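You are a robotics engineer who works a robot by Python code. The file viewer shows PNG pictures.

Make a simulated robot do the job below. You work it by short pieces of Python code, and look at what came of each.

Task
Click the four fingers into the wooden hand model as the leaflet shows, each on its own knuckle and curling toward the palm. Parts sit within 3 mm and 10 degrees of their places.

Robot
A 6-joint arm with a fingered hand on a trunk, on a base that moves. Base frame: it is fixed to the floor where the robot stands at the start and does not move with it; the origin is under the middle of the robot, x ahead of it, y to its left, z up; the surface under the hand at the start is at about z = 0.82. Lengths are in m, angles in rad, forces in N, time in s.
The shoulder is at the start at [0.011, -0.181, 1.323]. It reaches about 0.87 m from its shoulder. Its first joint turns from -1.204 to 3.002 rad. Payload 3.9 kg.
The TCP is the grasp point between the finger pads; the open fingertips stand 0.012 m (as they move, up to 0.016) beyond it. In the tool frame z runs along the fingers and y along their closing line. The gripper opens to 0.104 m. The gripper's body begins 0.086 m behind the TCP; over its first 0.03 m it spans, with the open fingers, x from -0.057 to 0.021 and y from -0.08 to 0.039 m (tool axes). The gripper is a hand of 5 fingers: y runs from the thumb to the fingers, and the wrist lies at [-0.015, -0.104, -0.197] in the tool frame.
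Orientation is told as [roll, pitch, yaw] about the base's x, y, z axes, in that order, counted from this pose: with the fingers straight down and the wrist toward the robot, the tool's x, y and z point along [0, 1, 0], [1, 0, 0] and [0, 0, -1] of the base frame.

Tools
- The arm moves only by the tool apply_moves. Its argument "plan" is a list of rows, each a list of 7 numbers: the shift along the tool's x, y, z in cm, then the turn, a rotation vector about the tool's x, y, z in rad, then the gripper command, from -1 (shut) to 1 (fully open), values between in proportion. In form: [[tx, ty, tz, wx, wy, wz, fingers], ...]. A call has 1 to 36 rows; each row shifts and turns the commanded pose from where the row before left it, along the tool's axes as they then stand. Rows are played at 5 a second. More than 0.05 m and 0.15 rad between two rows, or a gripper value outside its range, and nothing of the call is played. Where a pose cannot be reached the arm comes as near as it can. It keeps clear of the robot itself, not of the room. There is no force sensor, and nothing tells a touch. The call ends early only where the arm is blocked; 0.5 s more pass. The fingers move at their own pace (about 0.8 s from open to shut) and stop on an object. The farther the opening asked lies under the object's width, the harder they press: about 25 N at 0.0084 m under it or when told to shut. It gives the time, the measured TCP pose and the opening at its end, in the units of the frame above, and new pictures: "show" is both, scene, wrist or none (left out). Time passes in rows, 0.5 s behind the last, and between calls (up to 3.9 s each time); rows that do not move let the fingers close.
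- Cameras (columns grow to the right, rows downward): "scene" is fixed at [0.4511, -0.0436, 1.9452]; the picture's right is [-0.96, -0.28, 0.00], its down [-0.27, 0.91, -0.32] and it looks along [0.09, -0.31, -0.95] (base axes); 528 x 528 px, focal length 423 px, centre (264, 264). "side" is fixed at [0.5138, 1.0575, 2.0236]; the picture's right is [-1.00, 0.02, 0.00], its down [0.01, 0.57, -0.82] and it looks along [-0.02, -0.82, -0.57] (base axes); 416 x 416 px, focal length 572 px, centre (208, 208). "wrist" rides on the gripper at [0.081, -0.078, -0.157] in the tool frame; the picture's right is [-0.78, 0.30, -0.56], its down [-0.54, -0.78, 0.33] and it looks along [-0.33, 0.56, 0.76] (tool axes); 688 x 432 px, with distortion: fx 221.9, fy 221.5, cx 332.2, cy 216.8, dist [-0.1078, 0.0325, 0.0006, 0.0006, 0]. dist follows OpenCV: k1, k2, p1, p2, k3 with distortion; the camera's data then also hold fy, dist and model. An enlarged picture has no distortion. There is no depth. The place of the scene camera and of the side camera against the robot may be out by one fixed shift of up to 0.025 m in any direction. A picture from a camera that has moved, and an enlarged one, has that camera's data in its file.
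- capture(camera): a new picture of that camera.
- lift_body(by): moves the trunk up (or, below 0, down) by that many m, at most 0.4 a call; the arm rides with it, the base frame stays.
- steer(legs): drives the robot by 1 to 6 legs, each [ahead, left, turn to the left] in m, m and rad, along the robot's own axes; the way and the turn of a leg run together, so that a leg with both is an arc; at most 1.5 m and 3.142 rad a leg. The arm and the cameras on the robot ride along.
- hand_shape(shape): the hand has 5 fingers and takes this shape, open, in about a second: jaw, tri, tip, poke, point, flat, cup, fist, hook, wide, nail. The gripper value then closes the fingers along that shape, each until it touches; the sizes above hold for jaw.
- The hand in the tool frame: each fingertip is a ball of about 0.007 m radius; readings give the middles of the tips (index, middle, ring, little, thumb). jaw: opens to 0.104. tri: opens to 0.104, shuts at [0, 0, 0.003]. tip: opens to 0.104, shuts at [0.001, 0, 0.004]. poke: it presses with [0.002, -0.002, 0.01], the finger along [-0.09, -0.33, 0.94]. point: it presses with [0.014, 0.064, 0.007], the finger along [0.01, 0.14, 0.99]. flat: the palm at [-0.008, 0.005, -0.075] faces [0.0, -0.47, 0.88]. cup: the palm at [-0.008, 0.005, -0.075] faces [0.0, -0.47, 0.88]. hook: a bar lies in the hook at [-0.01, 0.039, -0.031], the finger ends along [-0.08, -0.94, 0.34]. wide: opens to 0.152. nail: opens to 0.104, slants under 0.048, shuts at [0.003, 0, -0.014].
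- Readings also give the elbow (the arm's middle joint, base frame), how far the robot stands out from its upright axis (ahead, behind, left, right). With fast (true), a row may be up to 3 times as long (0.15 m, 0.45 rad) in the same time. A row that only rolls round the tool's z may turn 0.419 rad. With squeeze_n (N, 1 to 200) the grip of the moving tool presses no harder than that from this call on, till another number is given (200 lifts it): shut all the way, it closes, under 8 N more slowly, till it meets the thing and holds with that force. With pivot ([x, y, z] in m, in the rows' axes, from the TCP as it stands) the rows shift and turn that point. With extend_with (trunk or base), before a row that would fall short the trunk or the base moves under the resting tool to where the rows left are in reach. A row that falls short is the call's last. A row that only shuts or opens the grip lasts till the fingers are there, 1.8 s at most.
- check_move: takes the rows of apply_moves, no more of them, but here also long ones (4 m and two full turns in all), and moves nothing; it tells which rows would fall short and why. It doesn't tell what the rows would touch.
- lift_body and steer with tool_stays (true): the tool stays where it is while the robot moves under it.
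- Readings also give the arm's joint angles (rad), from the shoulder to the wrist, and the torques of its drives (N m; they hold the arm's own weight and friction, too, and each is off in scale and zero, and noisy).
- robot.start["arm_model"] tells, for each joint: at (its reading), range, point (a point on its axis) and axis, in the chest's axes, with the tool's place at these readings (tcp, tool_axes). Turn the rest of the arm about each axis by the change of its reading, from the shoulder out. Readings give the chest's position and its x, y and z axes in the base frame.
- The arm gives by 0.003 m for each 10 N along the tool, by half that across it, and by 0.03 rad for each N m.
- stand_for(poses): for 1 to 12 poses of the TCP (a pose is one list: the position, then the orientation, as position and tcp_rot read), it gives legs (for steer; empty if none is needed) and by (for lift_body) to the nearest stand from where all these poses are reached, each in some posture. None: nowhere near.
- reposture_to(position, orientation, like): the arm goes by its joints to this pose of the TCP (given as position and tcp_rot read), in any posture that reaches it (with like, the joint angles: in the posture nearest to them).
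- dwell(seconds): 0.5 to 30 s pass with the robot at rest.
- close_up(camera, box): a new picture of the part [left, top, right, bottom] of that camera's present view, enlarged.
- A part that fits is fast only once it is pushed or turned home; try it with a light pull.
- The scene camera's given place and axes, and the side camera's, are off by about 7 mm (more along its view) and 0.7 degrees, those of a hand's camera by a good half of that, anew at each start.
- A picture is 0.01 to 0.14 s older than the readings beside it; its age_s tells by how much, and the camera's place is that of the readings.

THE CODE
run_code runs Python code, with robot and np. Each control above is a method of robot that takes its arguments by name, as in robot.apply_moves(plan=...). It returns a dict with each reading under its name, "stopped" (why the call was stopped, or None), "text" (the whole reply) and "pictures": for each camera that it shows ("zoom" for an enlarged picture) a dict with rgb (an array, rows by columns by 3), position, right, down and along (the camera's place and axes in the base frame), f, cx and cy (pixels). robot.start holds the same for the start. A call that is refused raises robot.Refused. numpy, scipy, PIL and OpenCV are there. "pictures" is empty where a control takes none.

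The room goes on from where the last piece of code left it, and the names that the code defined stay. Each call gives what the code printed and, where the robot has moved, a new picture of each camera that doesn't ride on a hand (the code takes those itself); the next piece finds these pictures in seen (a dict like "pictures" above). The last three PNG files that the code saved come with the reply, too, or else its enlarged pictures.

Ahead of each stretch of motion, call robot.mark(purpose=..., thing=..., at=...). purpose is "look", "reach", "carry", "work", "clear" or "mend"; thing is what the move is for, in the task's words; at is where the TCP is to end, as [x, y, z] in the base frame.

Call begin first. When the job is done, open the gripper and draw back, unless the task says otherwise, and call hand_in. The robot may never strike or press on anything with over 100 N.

Request:
begin()

```text
The code runs in /workdir/runs/start0.
time: 0.0
position: [0.3508, -0.2681, 1.1843]
tcp_rot: [0.002, 0.001, 0.0]
width: 0.1036
shape: jaw
fingertips: [[0.0065, 0.0575, 0.0031], [-0.0114, 0.0589, 0.004], [-0.0287, 0.0596, 0.0001], [-0.0429, 0.0568, -0.019], [0.0004, -0.0585, 0.0018]]
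joint angles: [0.063, 2.068, 0.0, 2.288, -1.658, 0.827, -2.239]
joint torques: [7.43, 9.38, 0.74, -3.92, 0.31, -0.68, 0.01]
elbow: [0.0322, -0.4738, 1.4829]
trunk travel left (down, up): [-0.425, 0.032]
robot x, y, heading: [-0.0012, -0.0017, 0.0]
stands out: [0.425, 0.284, 0.284, 0.558]
chest position: [-0.0301, -0.0038, 1.3216]
chest axes: [[1.0, 0.0, -0.0034], [0.0, 1.0, 0.0035], [0.0034, -0.0035, 1.0]]
at 0 s; pictures: scene, side
```

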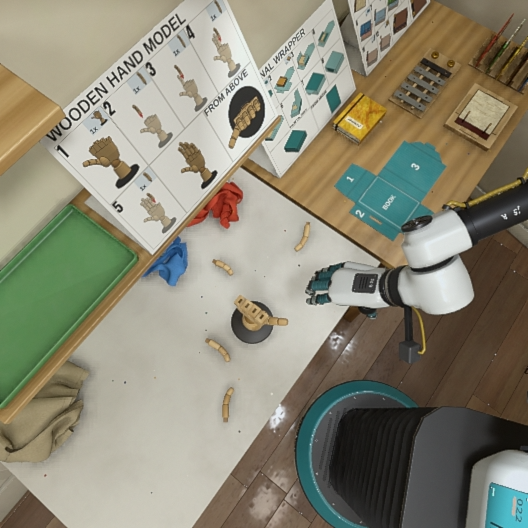

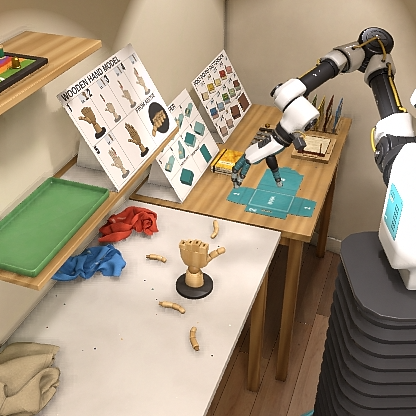

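```python
from PIL import Image
import cv2, json
print(robot.start.keys())
print(robot.start["arm_model"])
def save(p,name):
    Image.fromarray(np.asarray(p['rgb']).astype(np.uint8)).save(name)
r=robot.close_up(camera='scene',box=[40,0,300,260]); 
print(r['text']); print({k:(v if k!='rgb' else v.shape) for k,v in r['pictures']['zoom'].items()})
save(r['pictures']['zoom'],'a.png')
r=robot.close_up(camera='scene',box=[160,210,380,430]); save(r['pictures']['zoom'],'b.png')
r=robot.close_up(camera='side',box=[130,210,270,350]); save(r['pictures']['zoom'],'c.png')
```

```text
dict_keys(['stopped', 'text', 'time', 'position', 'tcp_rot', 'width', 'shape', 'fingertips', 'joint angles', 'joint torques', 'elbow', 'trunk travel left (down, up)', 'robot x, y, heading', 'stands out', 'chest position', 'chest axes', 'pictures', 'arm_model'])
{'at': [0.06318, 2.06822, 0.0, 2.28813, -1.65824, 0.82659, -2.23873], 'range': [[-1.15192, 2.96706], [-0.40143, 2.56563], [0.0, 0.0], [0.03491, 2.51327], [-2.86234, 2.86234], [-2.00713, 2.00713], [-3.00197, 3.00197]], 'point': [[0.0401, -0.107, 0.0014], [0.0401, -0.1767, 0.0017], [0.0371, -0.2638, 0.0493], [0.06, -0.467, 0.1621], [0.1537, -0.4308, 0.1482], [0.2741, -0.2739, 0.0636], [0.3074, -0.2741, 0.0198]], 'axis': [[0.0, -1.0, 0.0035], [-0.998, -0.0002, -0.063], [0.0, 0.0, 0.0], [-0.0554, 0.4801, 0.8754], [0.7718, 0.5768, -0.2675], [-0.6262, 0.6164, -0.4775], [0.6042, -0.0036, -0.7969]], 'slides': [False, False, False, False, False, False, False], 'tcp': [0.3791, -0.2598, -0.1334], 'tool_axes': [[-0.0008, 1.0, -0.0051], [1.0, 0.0008, 0.0029], [0.0029, -0.0051, -1.0]]}
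2.03 times; it has an f, cx and cy of its own
{'position': array([ 0.4511, -0.0436,  1.9452]), 'right': array([-0.959 , -0.2833,  0.    ]), 'down': array([-0.2684,  0.9085, -0.3203]), 'along': array([ 0.0907, -0.3071, -0.9473]), 'f': 858.5, 'cx': 454.9, 'cy': 536.1, 'age_s': 0.094, 'rgb': (528, 528, 3)}
at 0 s; pictures: a.png, b.png, c.png
```

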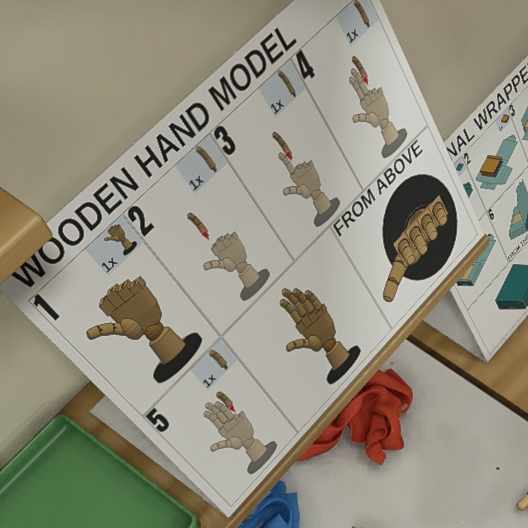

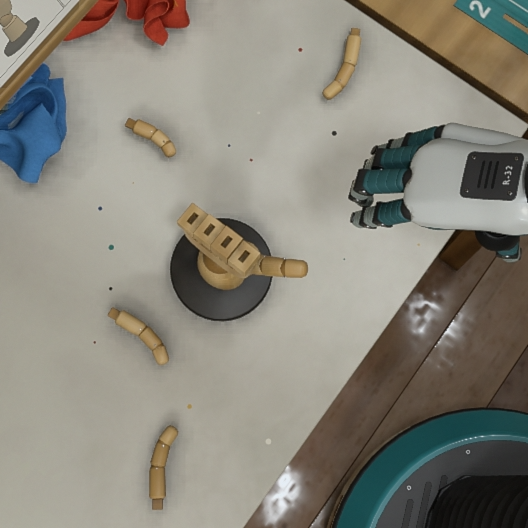

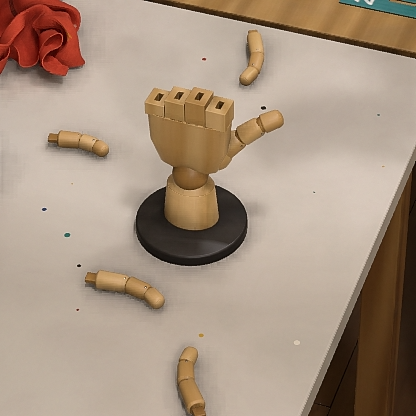

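```python
def zoom(cam,box,name=None):
    r=robot.close_up(camera=cam,box=box); p=r['pictures']['zoom']
    if name: save(p,name)
    return p
def up(p,s=2):
    a=np.asarray(p['rgb']).astype(np.uint8); return cv2.resize(a,None,fx=s,fy=s,interpolation=cv2.INTER_CUBIC)
ps=[zoom('scene',b) for b in ([70,100,158,188],[115,70,203,158],[150,30,238,118],[185,0,273,88],[120,160,208,248],[155,115,243,203])]
ims=[np.asarray(p['rgb']).astype(np.uint8) for p in ps]
Image.fromarray(np.vstack([np.hstack(ims[:3]),np.hstack(ims[3:])])).save('a.png')
p=zoom('scene',[200,70,288,158]); Image.fromarray(up(p)).save('b.png')
p=zoom('side',[50,40,190,200]); Image.fromarray(up(p,2.5)).save('c.png')
```

```text
at 0 s; pictures: a.png, b.png, c.png
```

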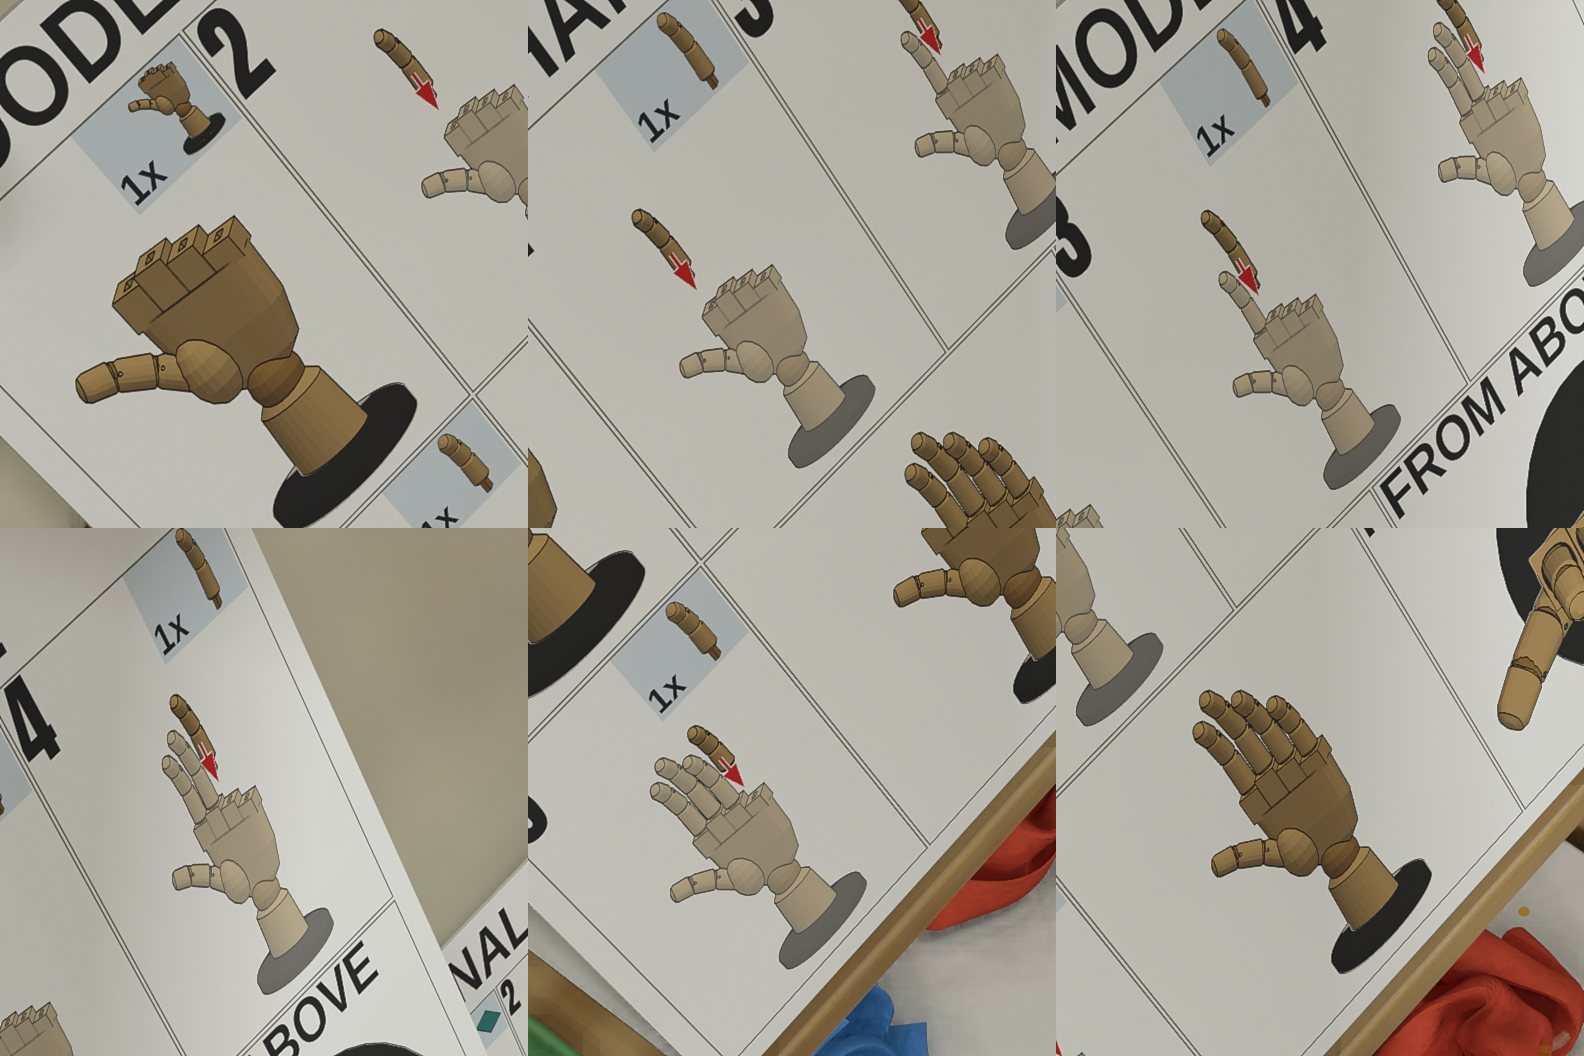

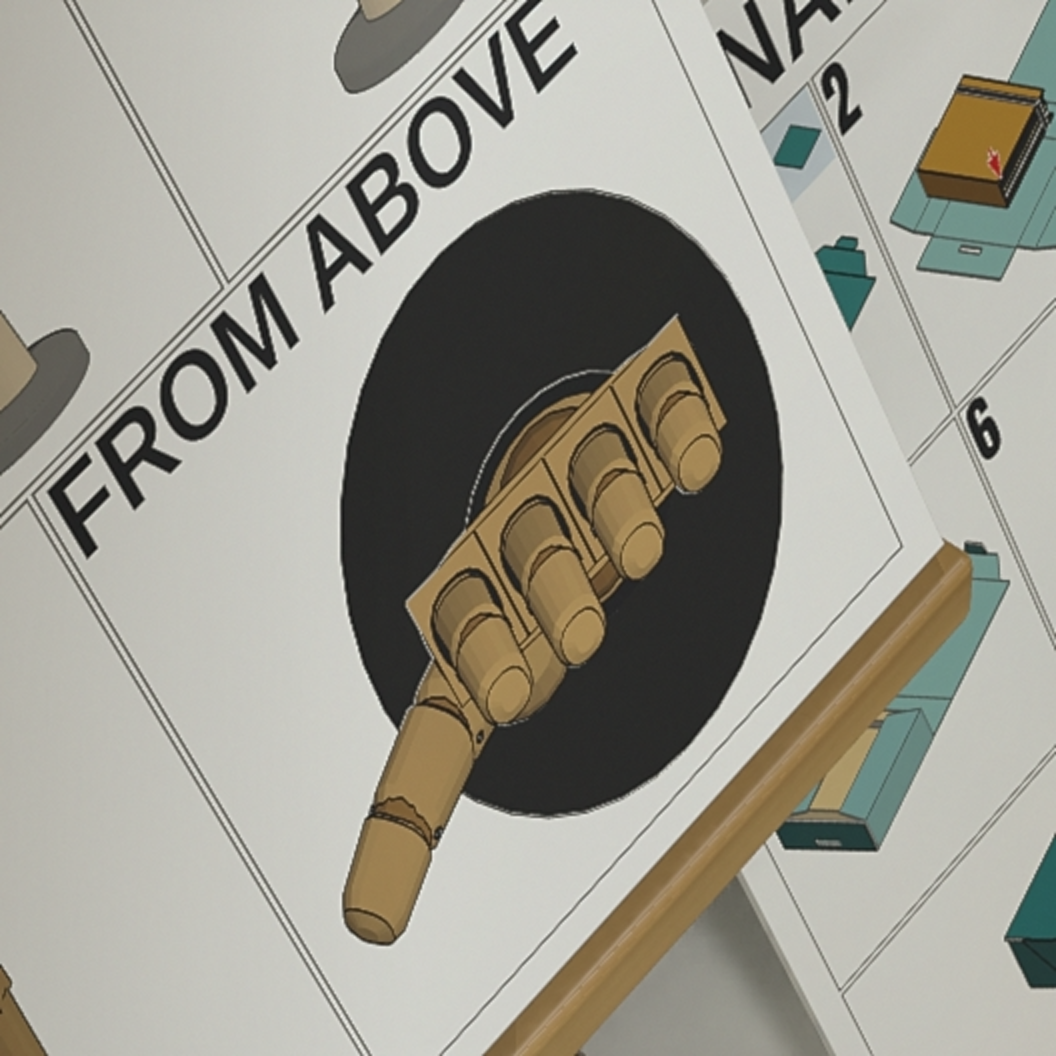

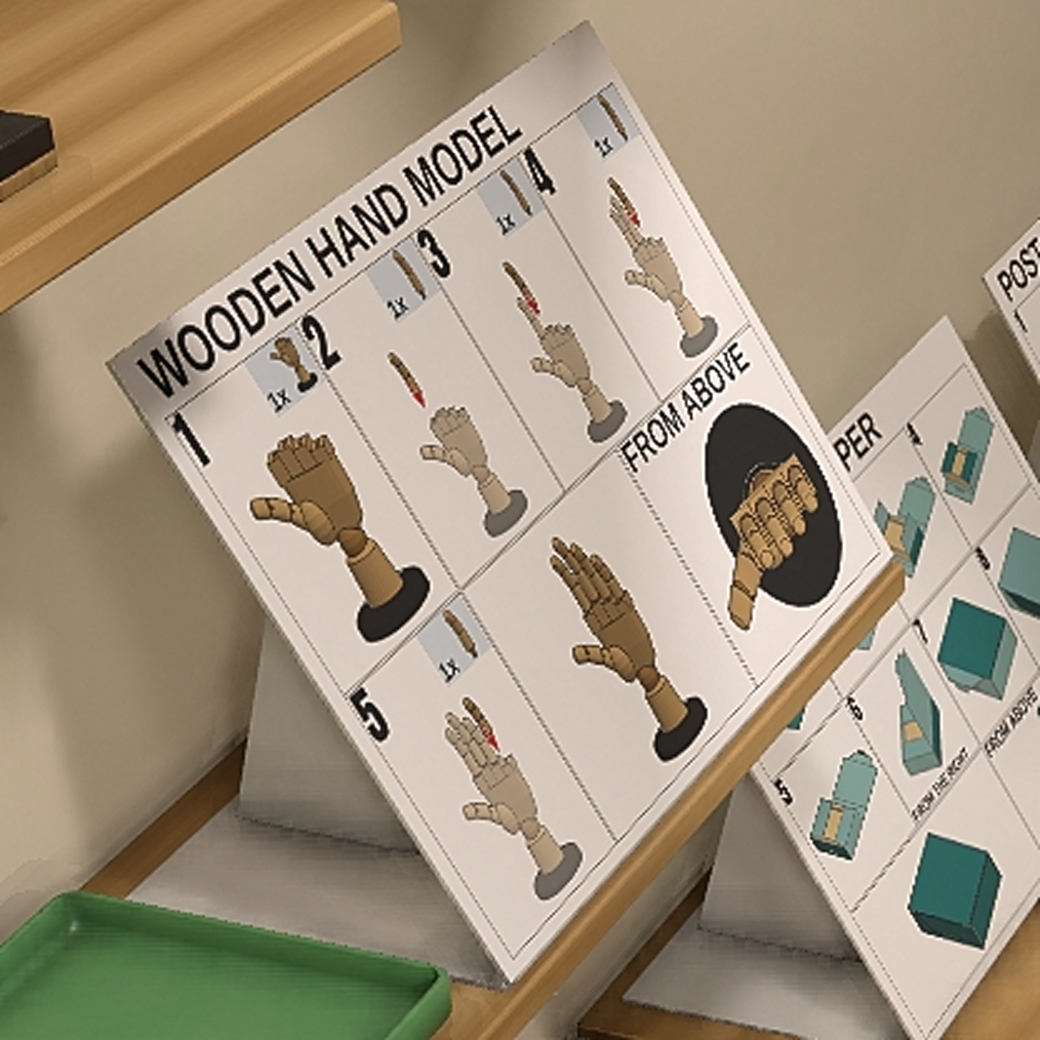

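```python
def rgb(p): return np.asarray(p['rgb']).astype(np.uint8)
def zc(cam,c,h): return zoom(cam,[c[0]-h,c[1]-h,c[0]+h,c[1]+h])
SC={'A':(303,237),'B':(223,267),'C':(218,350),'D':(227,404)}
SD={'A':(215,229),'B':(156,258),'C':(172,307),'D':(194,339)}
Z={}
for k in SC:
    Z['sc'+k]=zc('scene',SC[k],22); Z['sd'+k]=zc('side',SD[k],18)
    print(k,{q:Z['sc'+k][q] for q in ('f','cx','cy')},Z['sc'+k]['rgb'].shape,{q:Z['sd'+k][q] for q in ('f','cx','cy')},Z['sd'+k]['rgb'].shape)
Image.fromarray(np.vstack([np.hstack([rgb(Z['scA']),rgb(Z['scB'])]),np.hstack([rgb(Z['scC']),rgb(Z['scD'])])])).save('a.png')
Image.fromarray(np.vstack([np.hstack([rgb(Z['sdA']),rgb(Z['sdB'])]),np.hstack([rgb(Z['sdC']),rgb(Z['sdD'])])])).save('b.png')
Z['scH']=zc('scene',(258,317),36); Z['sdH']=zc('side',(200,268),35)
Image.fromarray(np.hstack([up(Z['scH'],832/528),up(Z['sdH'],2)])).save('c.png')
```

```text
A {'f': 5072.8, 'cx': -204.0, 'cy': 588.0} (528, 528, 3) {'f': 6603.7, 'cx': 127.1, 'cy': -34.7} (416, 416, 3)
B {'f': 5072.8, 'cx': 756.0, 'cy': 228.0} (528, 528, 3) {'f': 6603.7, 'cx': 808.9, 'cy': -369.8} (416, 416, 3)
C {'f': 5072.8, 'cx': 816.0, 'cy': -768.0} (528, 528, 3) {'f': 6603.7, 'cx': 624.0, 'cy': -936.0} (416, 416, 3)
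D {'f': 5072.8, 'cx': 708.0, 'cy': -1416.0} (528, 528, 3) {'f': 6603.7, 'cx': 369.8, 'cy': -1305.8} (416, 416, 3)
at 0 s; pictures: a.png, b.png, c.png
```

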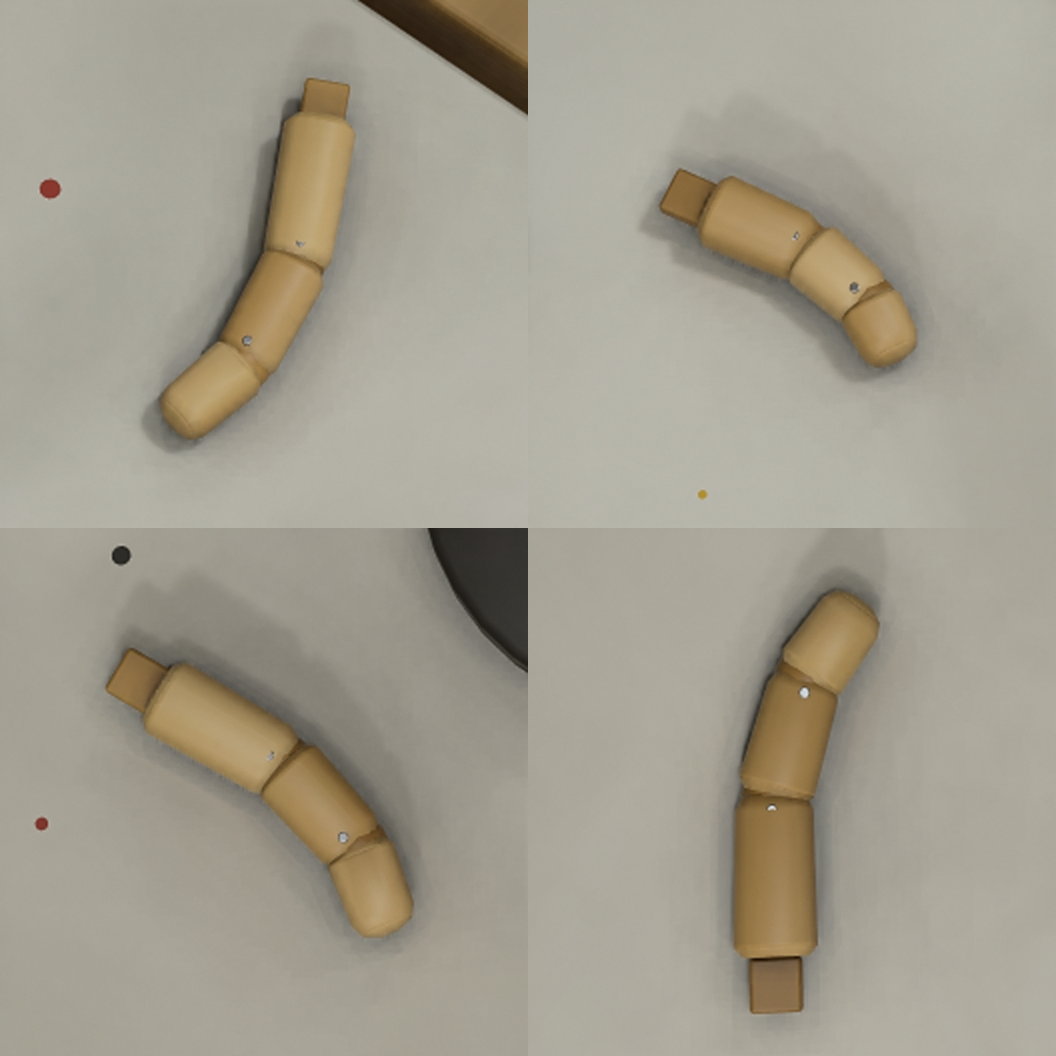

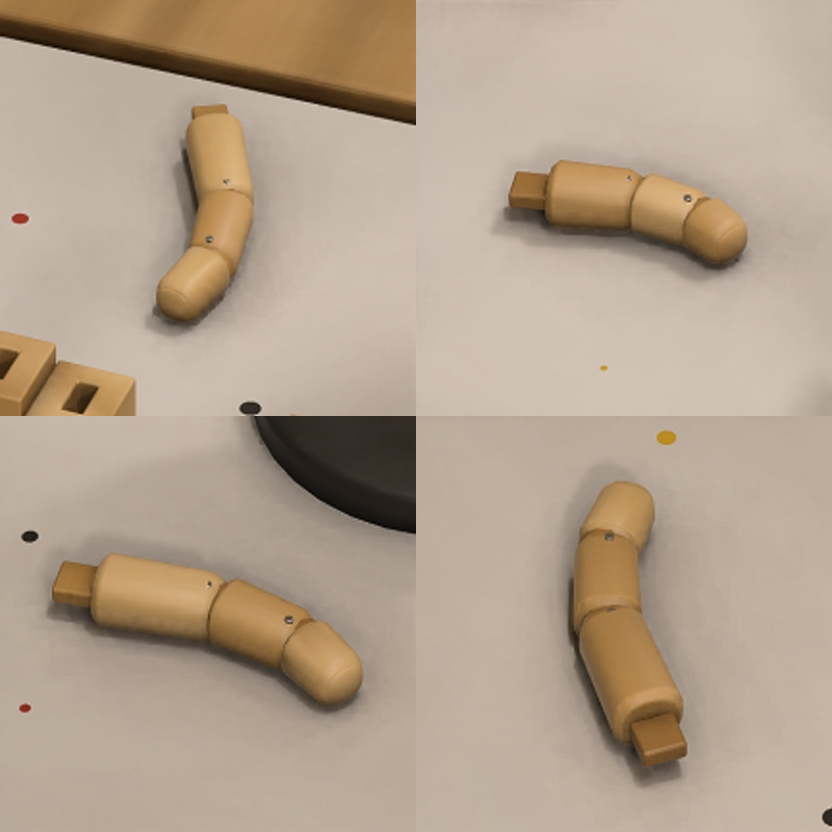

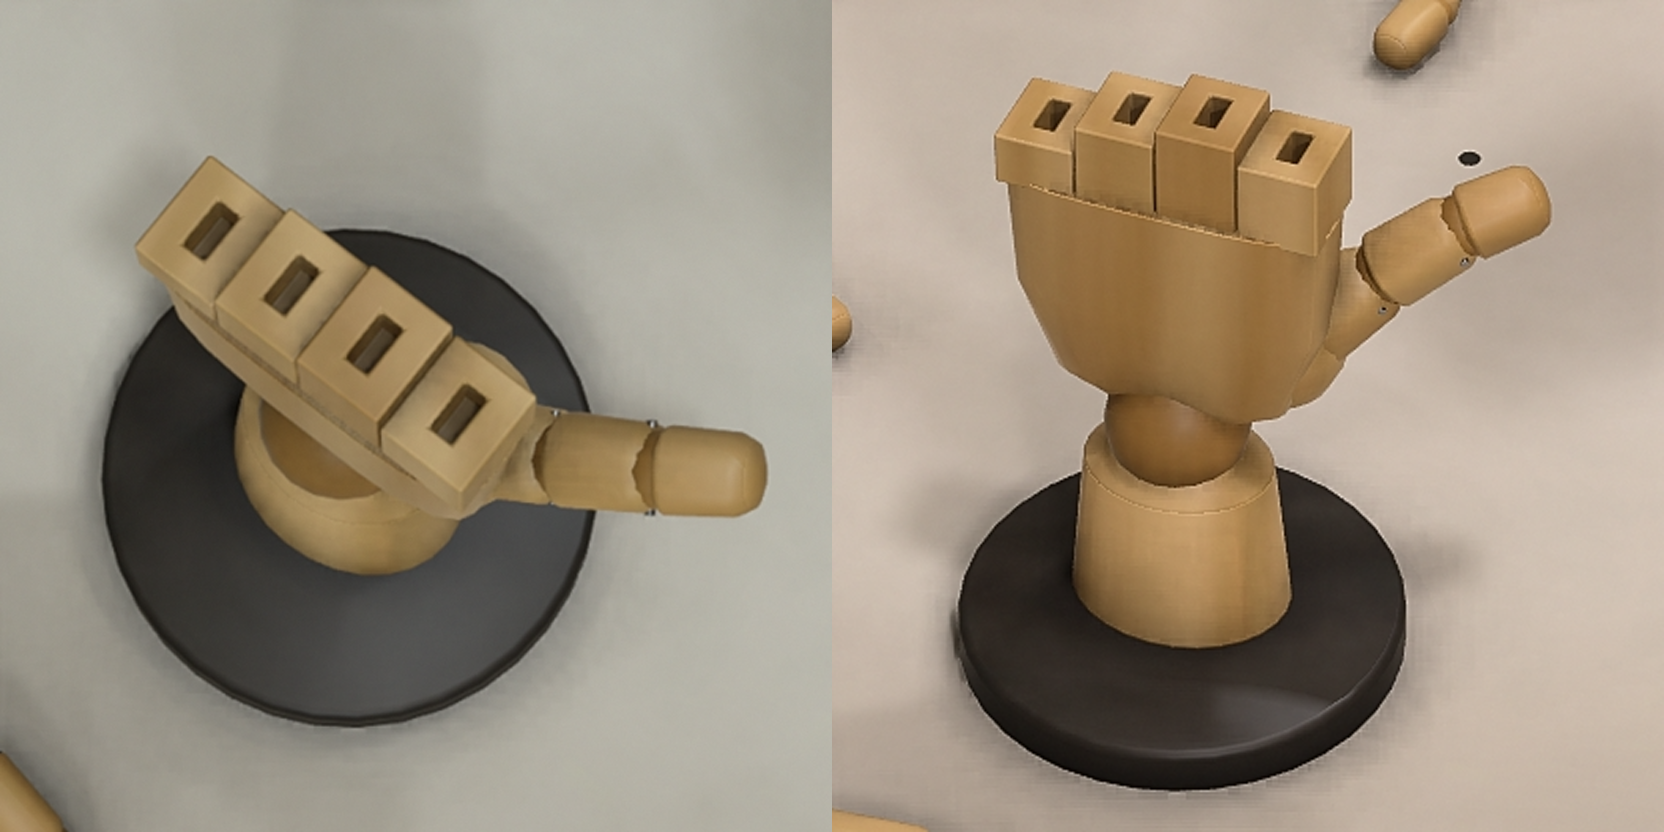

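```python
r=robot.capture(camera='wrist'); print(r['text']); pw=r['pictures']['wrist']; print({k:v for k,v in pw.items() if k!='rgb'})
Image.fromarray(up(pw,2)).save('a.png')
p=zoom('scene',[290,200,490,400]); Image.fromarray(up(p,2)).save('b.png')
p=zoom('side',[215,60,345,200]); Image.fromarray(up(p,2.5)).save('c.png')
print(robot.start['text'])
for c in ('scene','side'): print({k:v for k,v in robot.start['pictures'][c].items() if k!='rgb'})
print([m for m in dir(robot) if not m.startswith('_')])
```

```text
taken
{'position': array([ 0.2721, -0.1876,  1.3416]), 'right': array([ 0.2975, -0.7769,  0.555 ]), 'down': array([-0.7763, -0.5352, -0.333 ]), 'along': array([ 0.5557, -0.3318, -0.7624]), 'f': 221.9, 'cx': 332.2, 'cy': 216.8, 'fy': 221.5, 'dist': array([-0.1078,  0.0325,  0.0006,  0.0006,  0.    ]), 'model': 'radial', 'age_s': 0.048}
time: 0.0
position: [0.3508, -0.2681, 1.1843]
tcp_rot: [0.002, 0.001, 0.0]
width: 0.1036
shape: jaw
fingertips: [[0.0065, 0.0575, 0.0031], [-0.0114, 0.0589, 0.004], [-0.0287, 0.0596, 0.0001], [-0.0429, 0.0568, -0.019], [0.0004, -0.0585, 0.0018]]
joint angles: [0.063, 2.068, 0.0, 2.288, -1.658, 0.827, -2.239]
joint torques: [7.43, 9.38, 0.74, -3.92, 0.31, -0.68, 0.01]
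elbow: [0.0322, -0.4738, 1.4829]
trunk travel left (down, up): [-0.425, 0.032]
robot x, y, heading: [-0.0012, -0.0017, 0.0]
stands out: [0.425, 0.284, 0.284, 0.558]
chest position: [-0.0301, -0.0038, 1.3216]
chest axes: [[1.0, 0.0, -0.0034], [0.0, 1.0, 0.0035], [0.0034, -0.0035, 1.0]]
{'position': array([ 0.4511, -0.0436,  1.9452]), 'right': array([-0.959 , -0.2833,  0.    ]), 'down': array([-0.2684,  0.9085, -0.3203]), 'along': array([ 0.0907, -0.3071, -0.9473]), 'f': 422.7, 'cx': 264.0, 'cy': 264.0, 'age_s': 0.094}
{'position': array([0.5138, 1.0575, 2.0236]), 'right': array([-0.9998,  0.0213,  0.    ]), 'down': array([ 0.0122,  0.5712, -0.8207]), 'along': array([-0.0175, -0.8206, -0.5713]), 'f': 571.5, 'cx': 208.0, 'cy': 208.0, 'age_s': 0.112}
['Refused', 'start']
at 0 s; pictures: a.png, b.png, c.png
```

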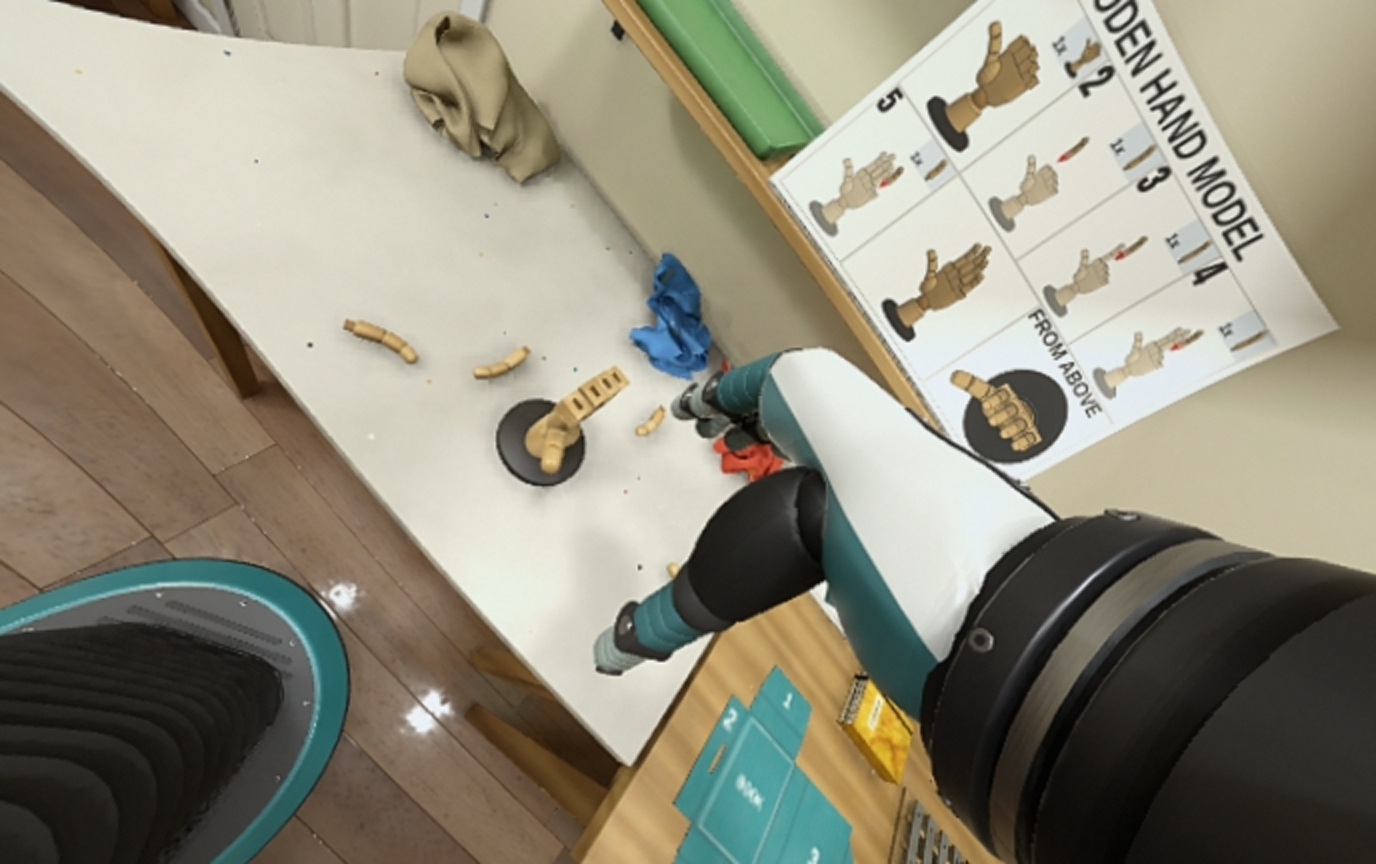

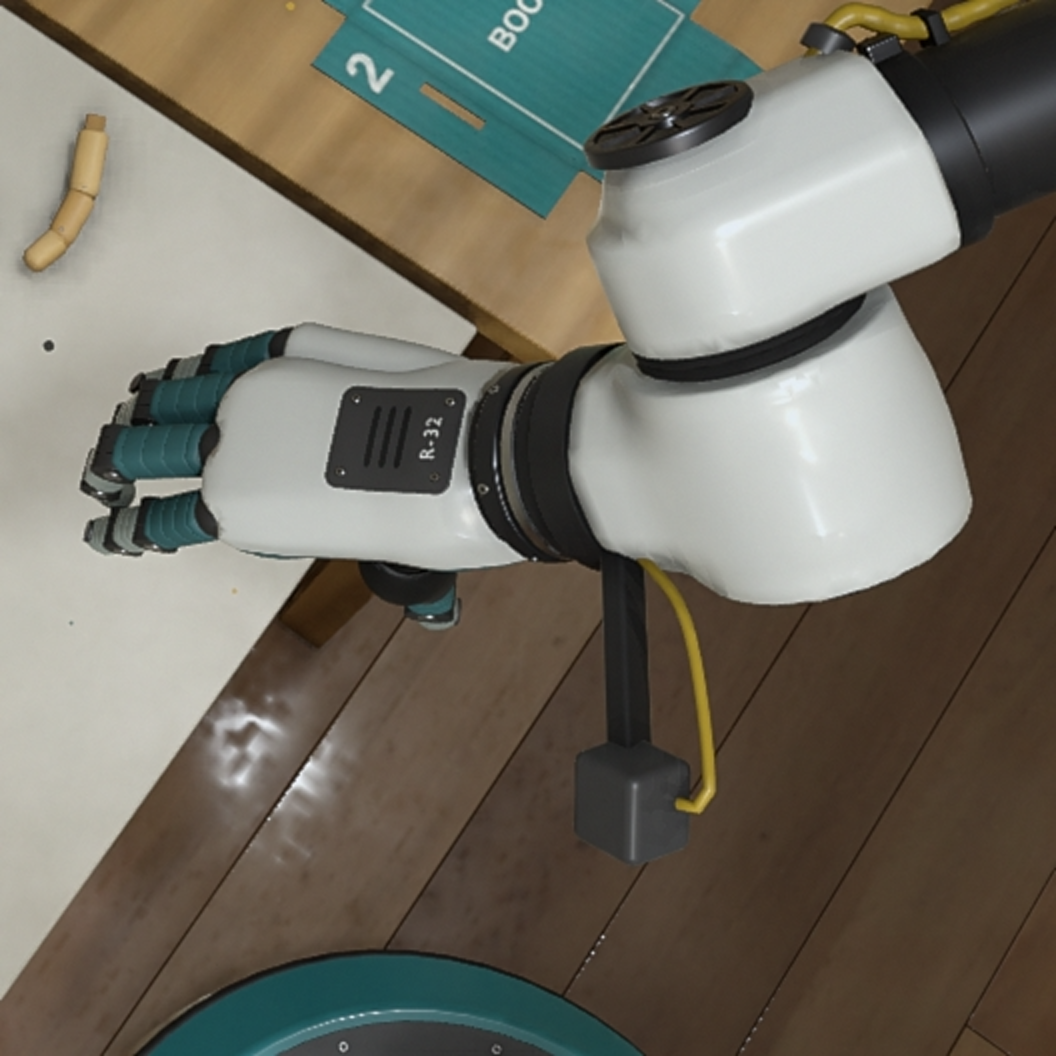

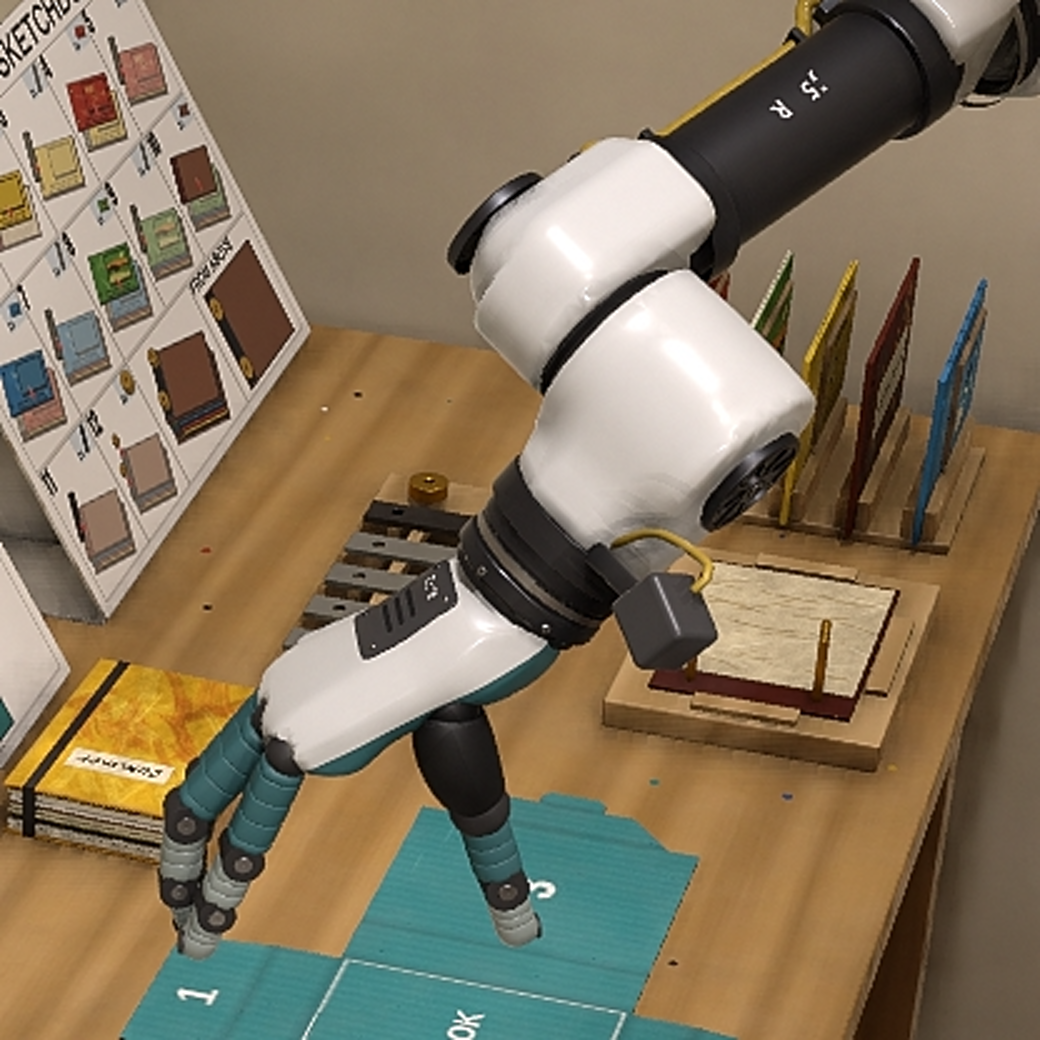

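```python
from scipy.spatial.transform import Rotation as Rot
from scipy.optimize import least_squares
import pickle
np.set_printoptions(precision=4,suppress=True,linewidth=160)
R0=np.array([[0,1,0],[1,0,0],[0,0,-1.]])
def R_of(rpy): return Rot.from_euler('xyz',rpy).as_matrix()@R0
def rpy_of(R): return Rot.from_matrix(R@R0.T).as_euler('xyz')
def unit(v): v=np.array(v,float); return v/np.linalg.norm(v)
def camR(p):
    M=np.column_stack([p['right'],p['down'],p['along']]); U,S,Vt=np.linalg.svd(M); return U@Vt
def proj(p,X):
    X=np.atleast_2d(X); q=(X-p['position'])@camR(p); x=q[:,0]/q[:,2]; y=q[:,1]/q[:,2]
    if p.get('dist') is not None:
        k1,k2,p1,p2,k3=p['dist']; r2=x*x+y*y; s=1+k1*r2+k2*r2*r2
        x,y=x*s+2*p1*x*y+p2*(r2+2*x*x), y*s+p1*(r2+2*y*y)+2*p2*x*y
    return np.column_stack([p['f']*x+p['cx'],p.get('fy',p['f'])*y+p['cy']])
def ray(p,uv):
    d=camR(p)@np.array([(uv[0]-p['cx'])/p['f'],(uv[1]-p['cy'])/p.get('fy',p['f']),1]); return unit(d)
def onz(p,uv,z):
    d=ray(p,uv); return p['position']+d*(z-p['position'][2])/d[2]
def tri(obs):
    A=np.zeros((3,3)); b=np.zeros(3)
    for o,d in obs:
        M=np.eye(3)-np.outer(d,d); A+=M; b+=M@o
    X=np.linalg.solve(A,b); return X,[np.linalg.norm(np.cross(X-o,d)) for o,d in obs]
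S0=robot.start['pictures']['scene']; D0=robot.start['pictures']['side']
# mosaics
def mosaic(cam,box,n):
    x0,y0,x1,y1=box; out=[]
    w=(x1-x0)//n
    for j in range(n):
        for i in range(n):
            out.append(zoom(cam,[x0+i*w,y0+j*w,x0+(i+1)*w,y0+(j+1)*w]))
    return out
ms=mosaic('scene',[88,176,88+264,176+264],3)
big=np.vstack([np.hstack([rgb(ms[j*3+i]) for i in range(3)]) for j in range(3)]); MS=dict(ms[0]); MS['rgb']=big
print([(m['f'],m['cx'],m['cy']) for m in ms])
Image.fromarray(big).save('a.png')
md=mosaic('side',[70,200,70+210,200+210],3)
big=np.vstack([np.hstack([rgb(md[j*3+i]) for i in range(3)]) for j in range(3)]); MD=dict(md[0]); MD['rgb']=big
print([(m['f'],m['cx'],m['cy']) for m in md])
Image.fromarray(big).save('b.png')
PW0=zoom('wrist',[130,110,380,310]); print({k:v for k,v in PW0.items() if k!='rgb'},PW0['rgb'].shape); Image.fromarray(up(PW0,2)).save('c.png')
```

```text
[(2536.4, 1056.0, 528.0), (2536.4, 528.0, 528.0), (2536.4, 0.0, 528.0), (2536.4, 1056.0, 0.0), (2536.4, 528.0, 0.0), (2536.4, 0.0, 0.0), (2536.4, 1056.0, -528.0), (2536.4, 528.0, -528.0), (2536.4, 0.0, -528.0)]
[(3396.2, 820.1, 47.5), (3396.2, 404.1, 47.5), (3396.2, -11.9, 47.5), (3396.2, 820.1, -368.5), (3396.2, 404.1, -368.5), (3396.2, -11.9, -368.5), (3396.2, 820.1, -784.5), (3396.2, 404.1, -784.5), (3396.2, -11.9, -784.5)]
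{'position': array([ 0.2721, -0.1876,  1.3416]), 'right': array([ 0.2975, -0.7769,  0.555 ]), 'down': array([-0.7763, -0.5352, -0.333 ]), 'along': array([ 0.5557, -0.3318, -0.7624]), 'f': 439.2, 'cx': 514.5, 'cy': 231.9, 'age_s': 0.048} (433, 688, 3)
at 0 s; pictures: a.png, b.png, c.png
```

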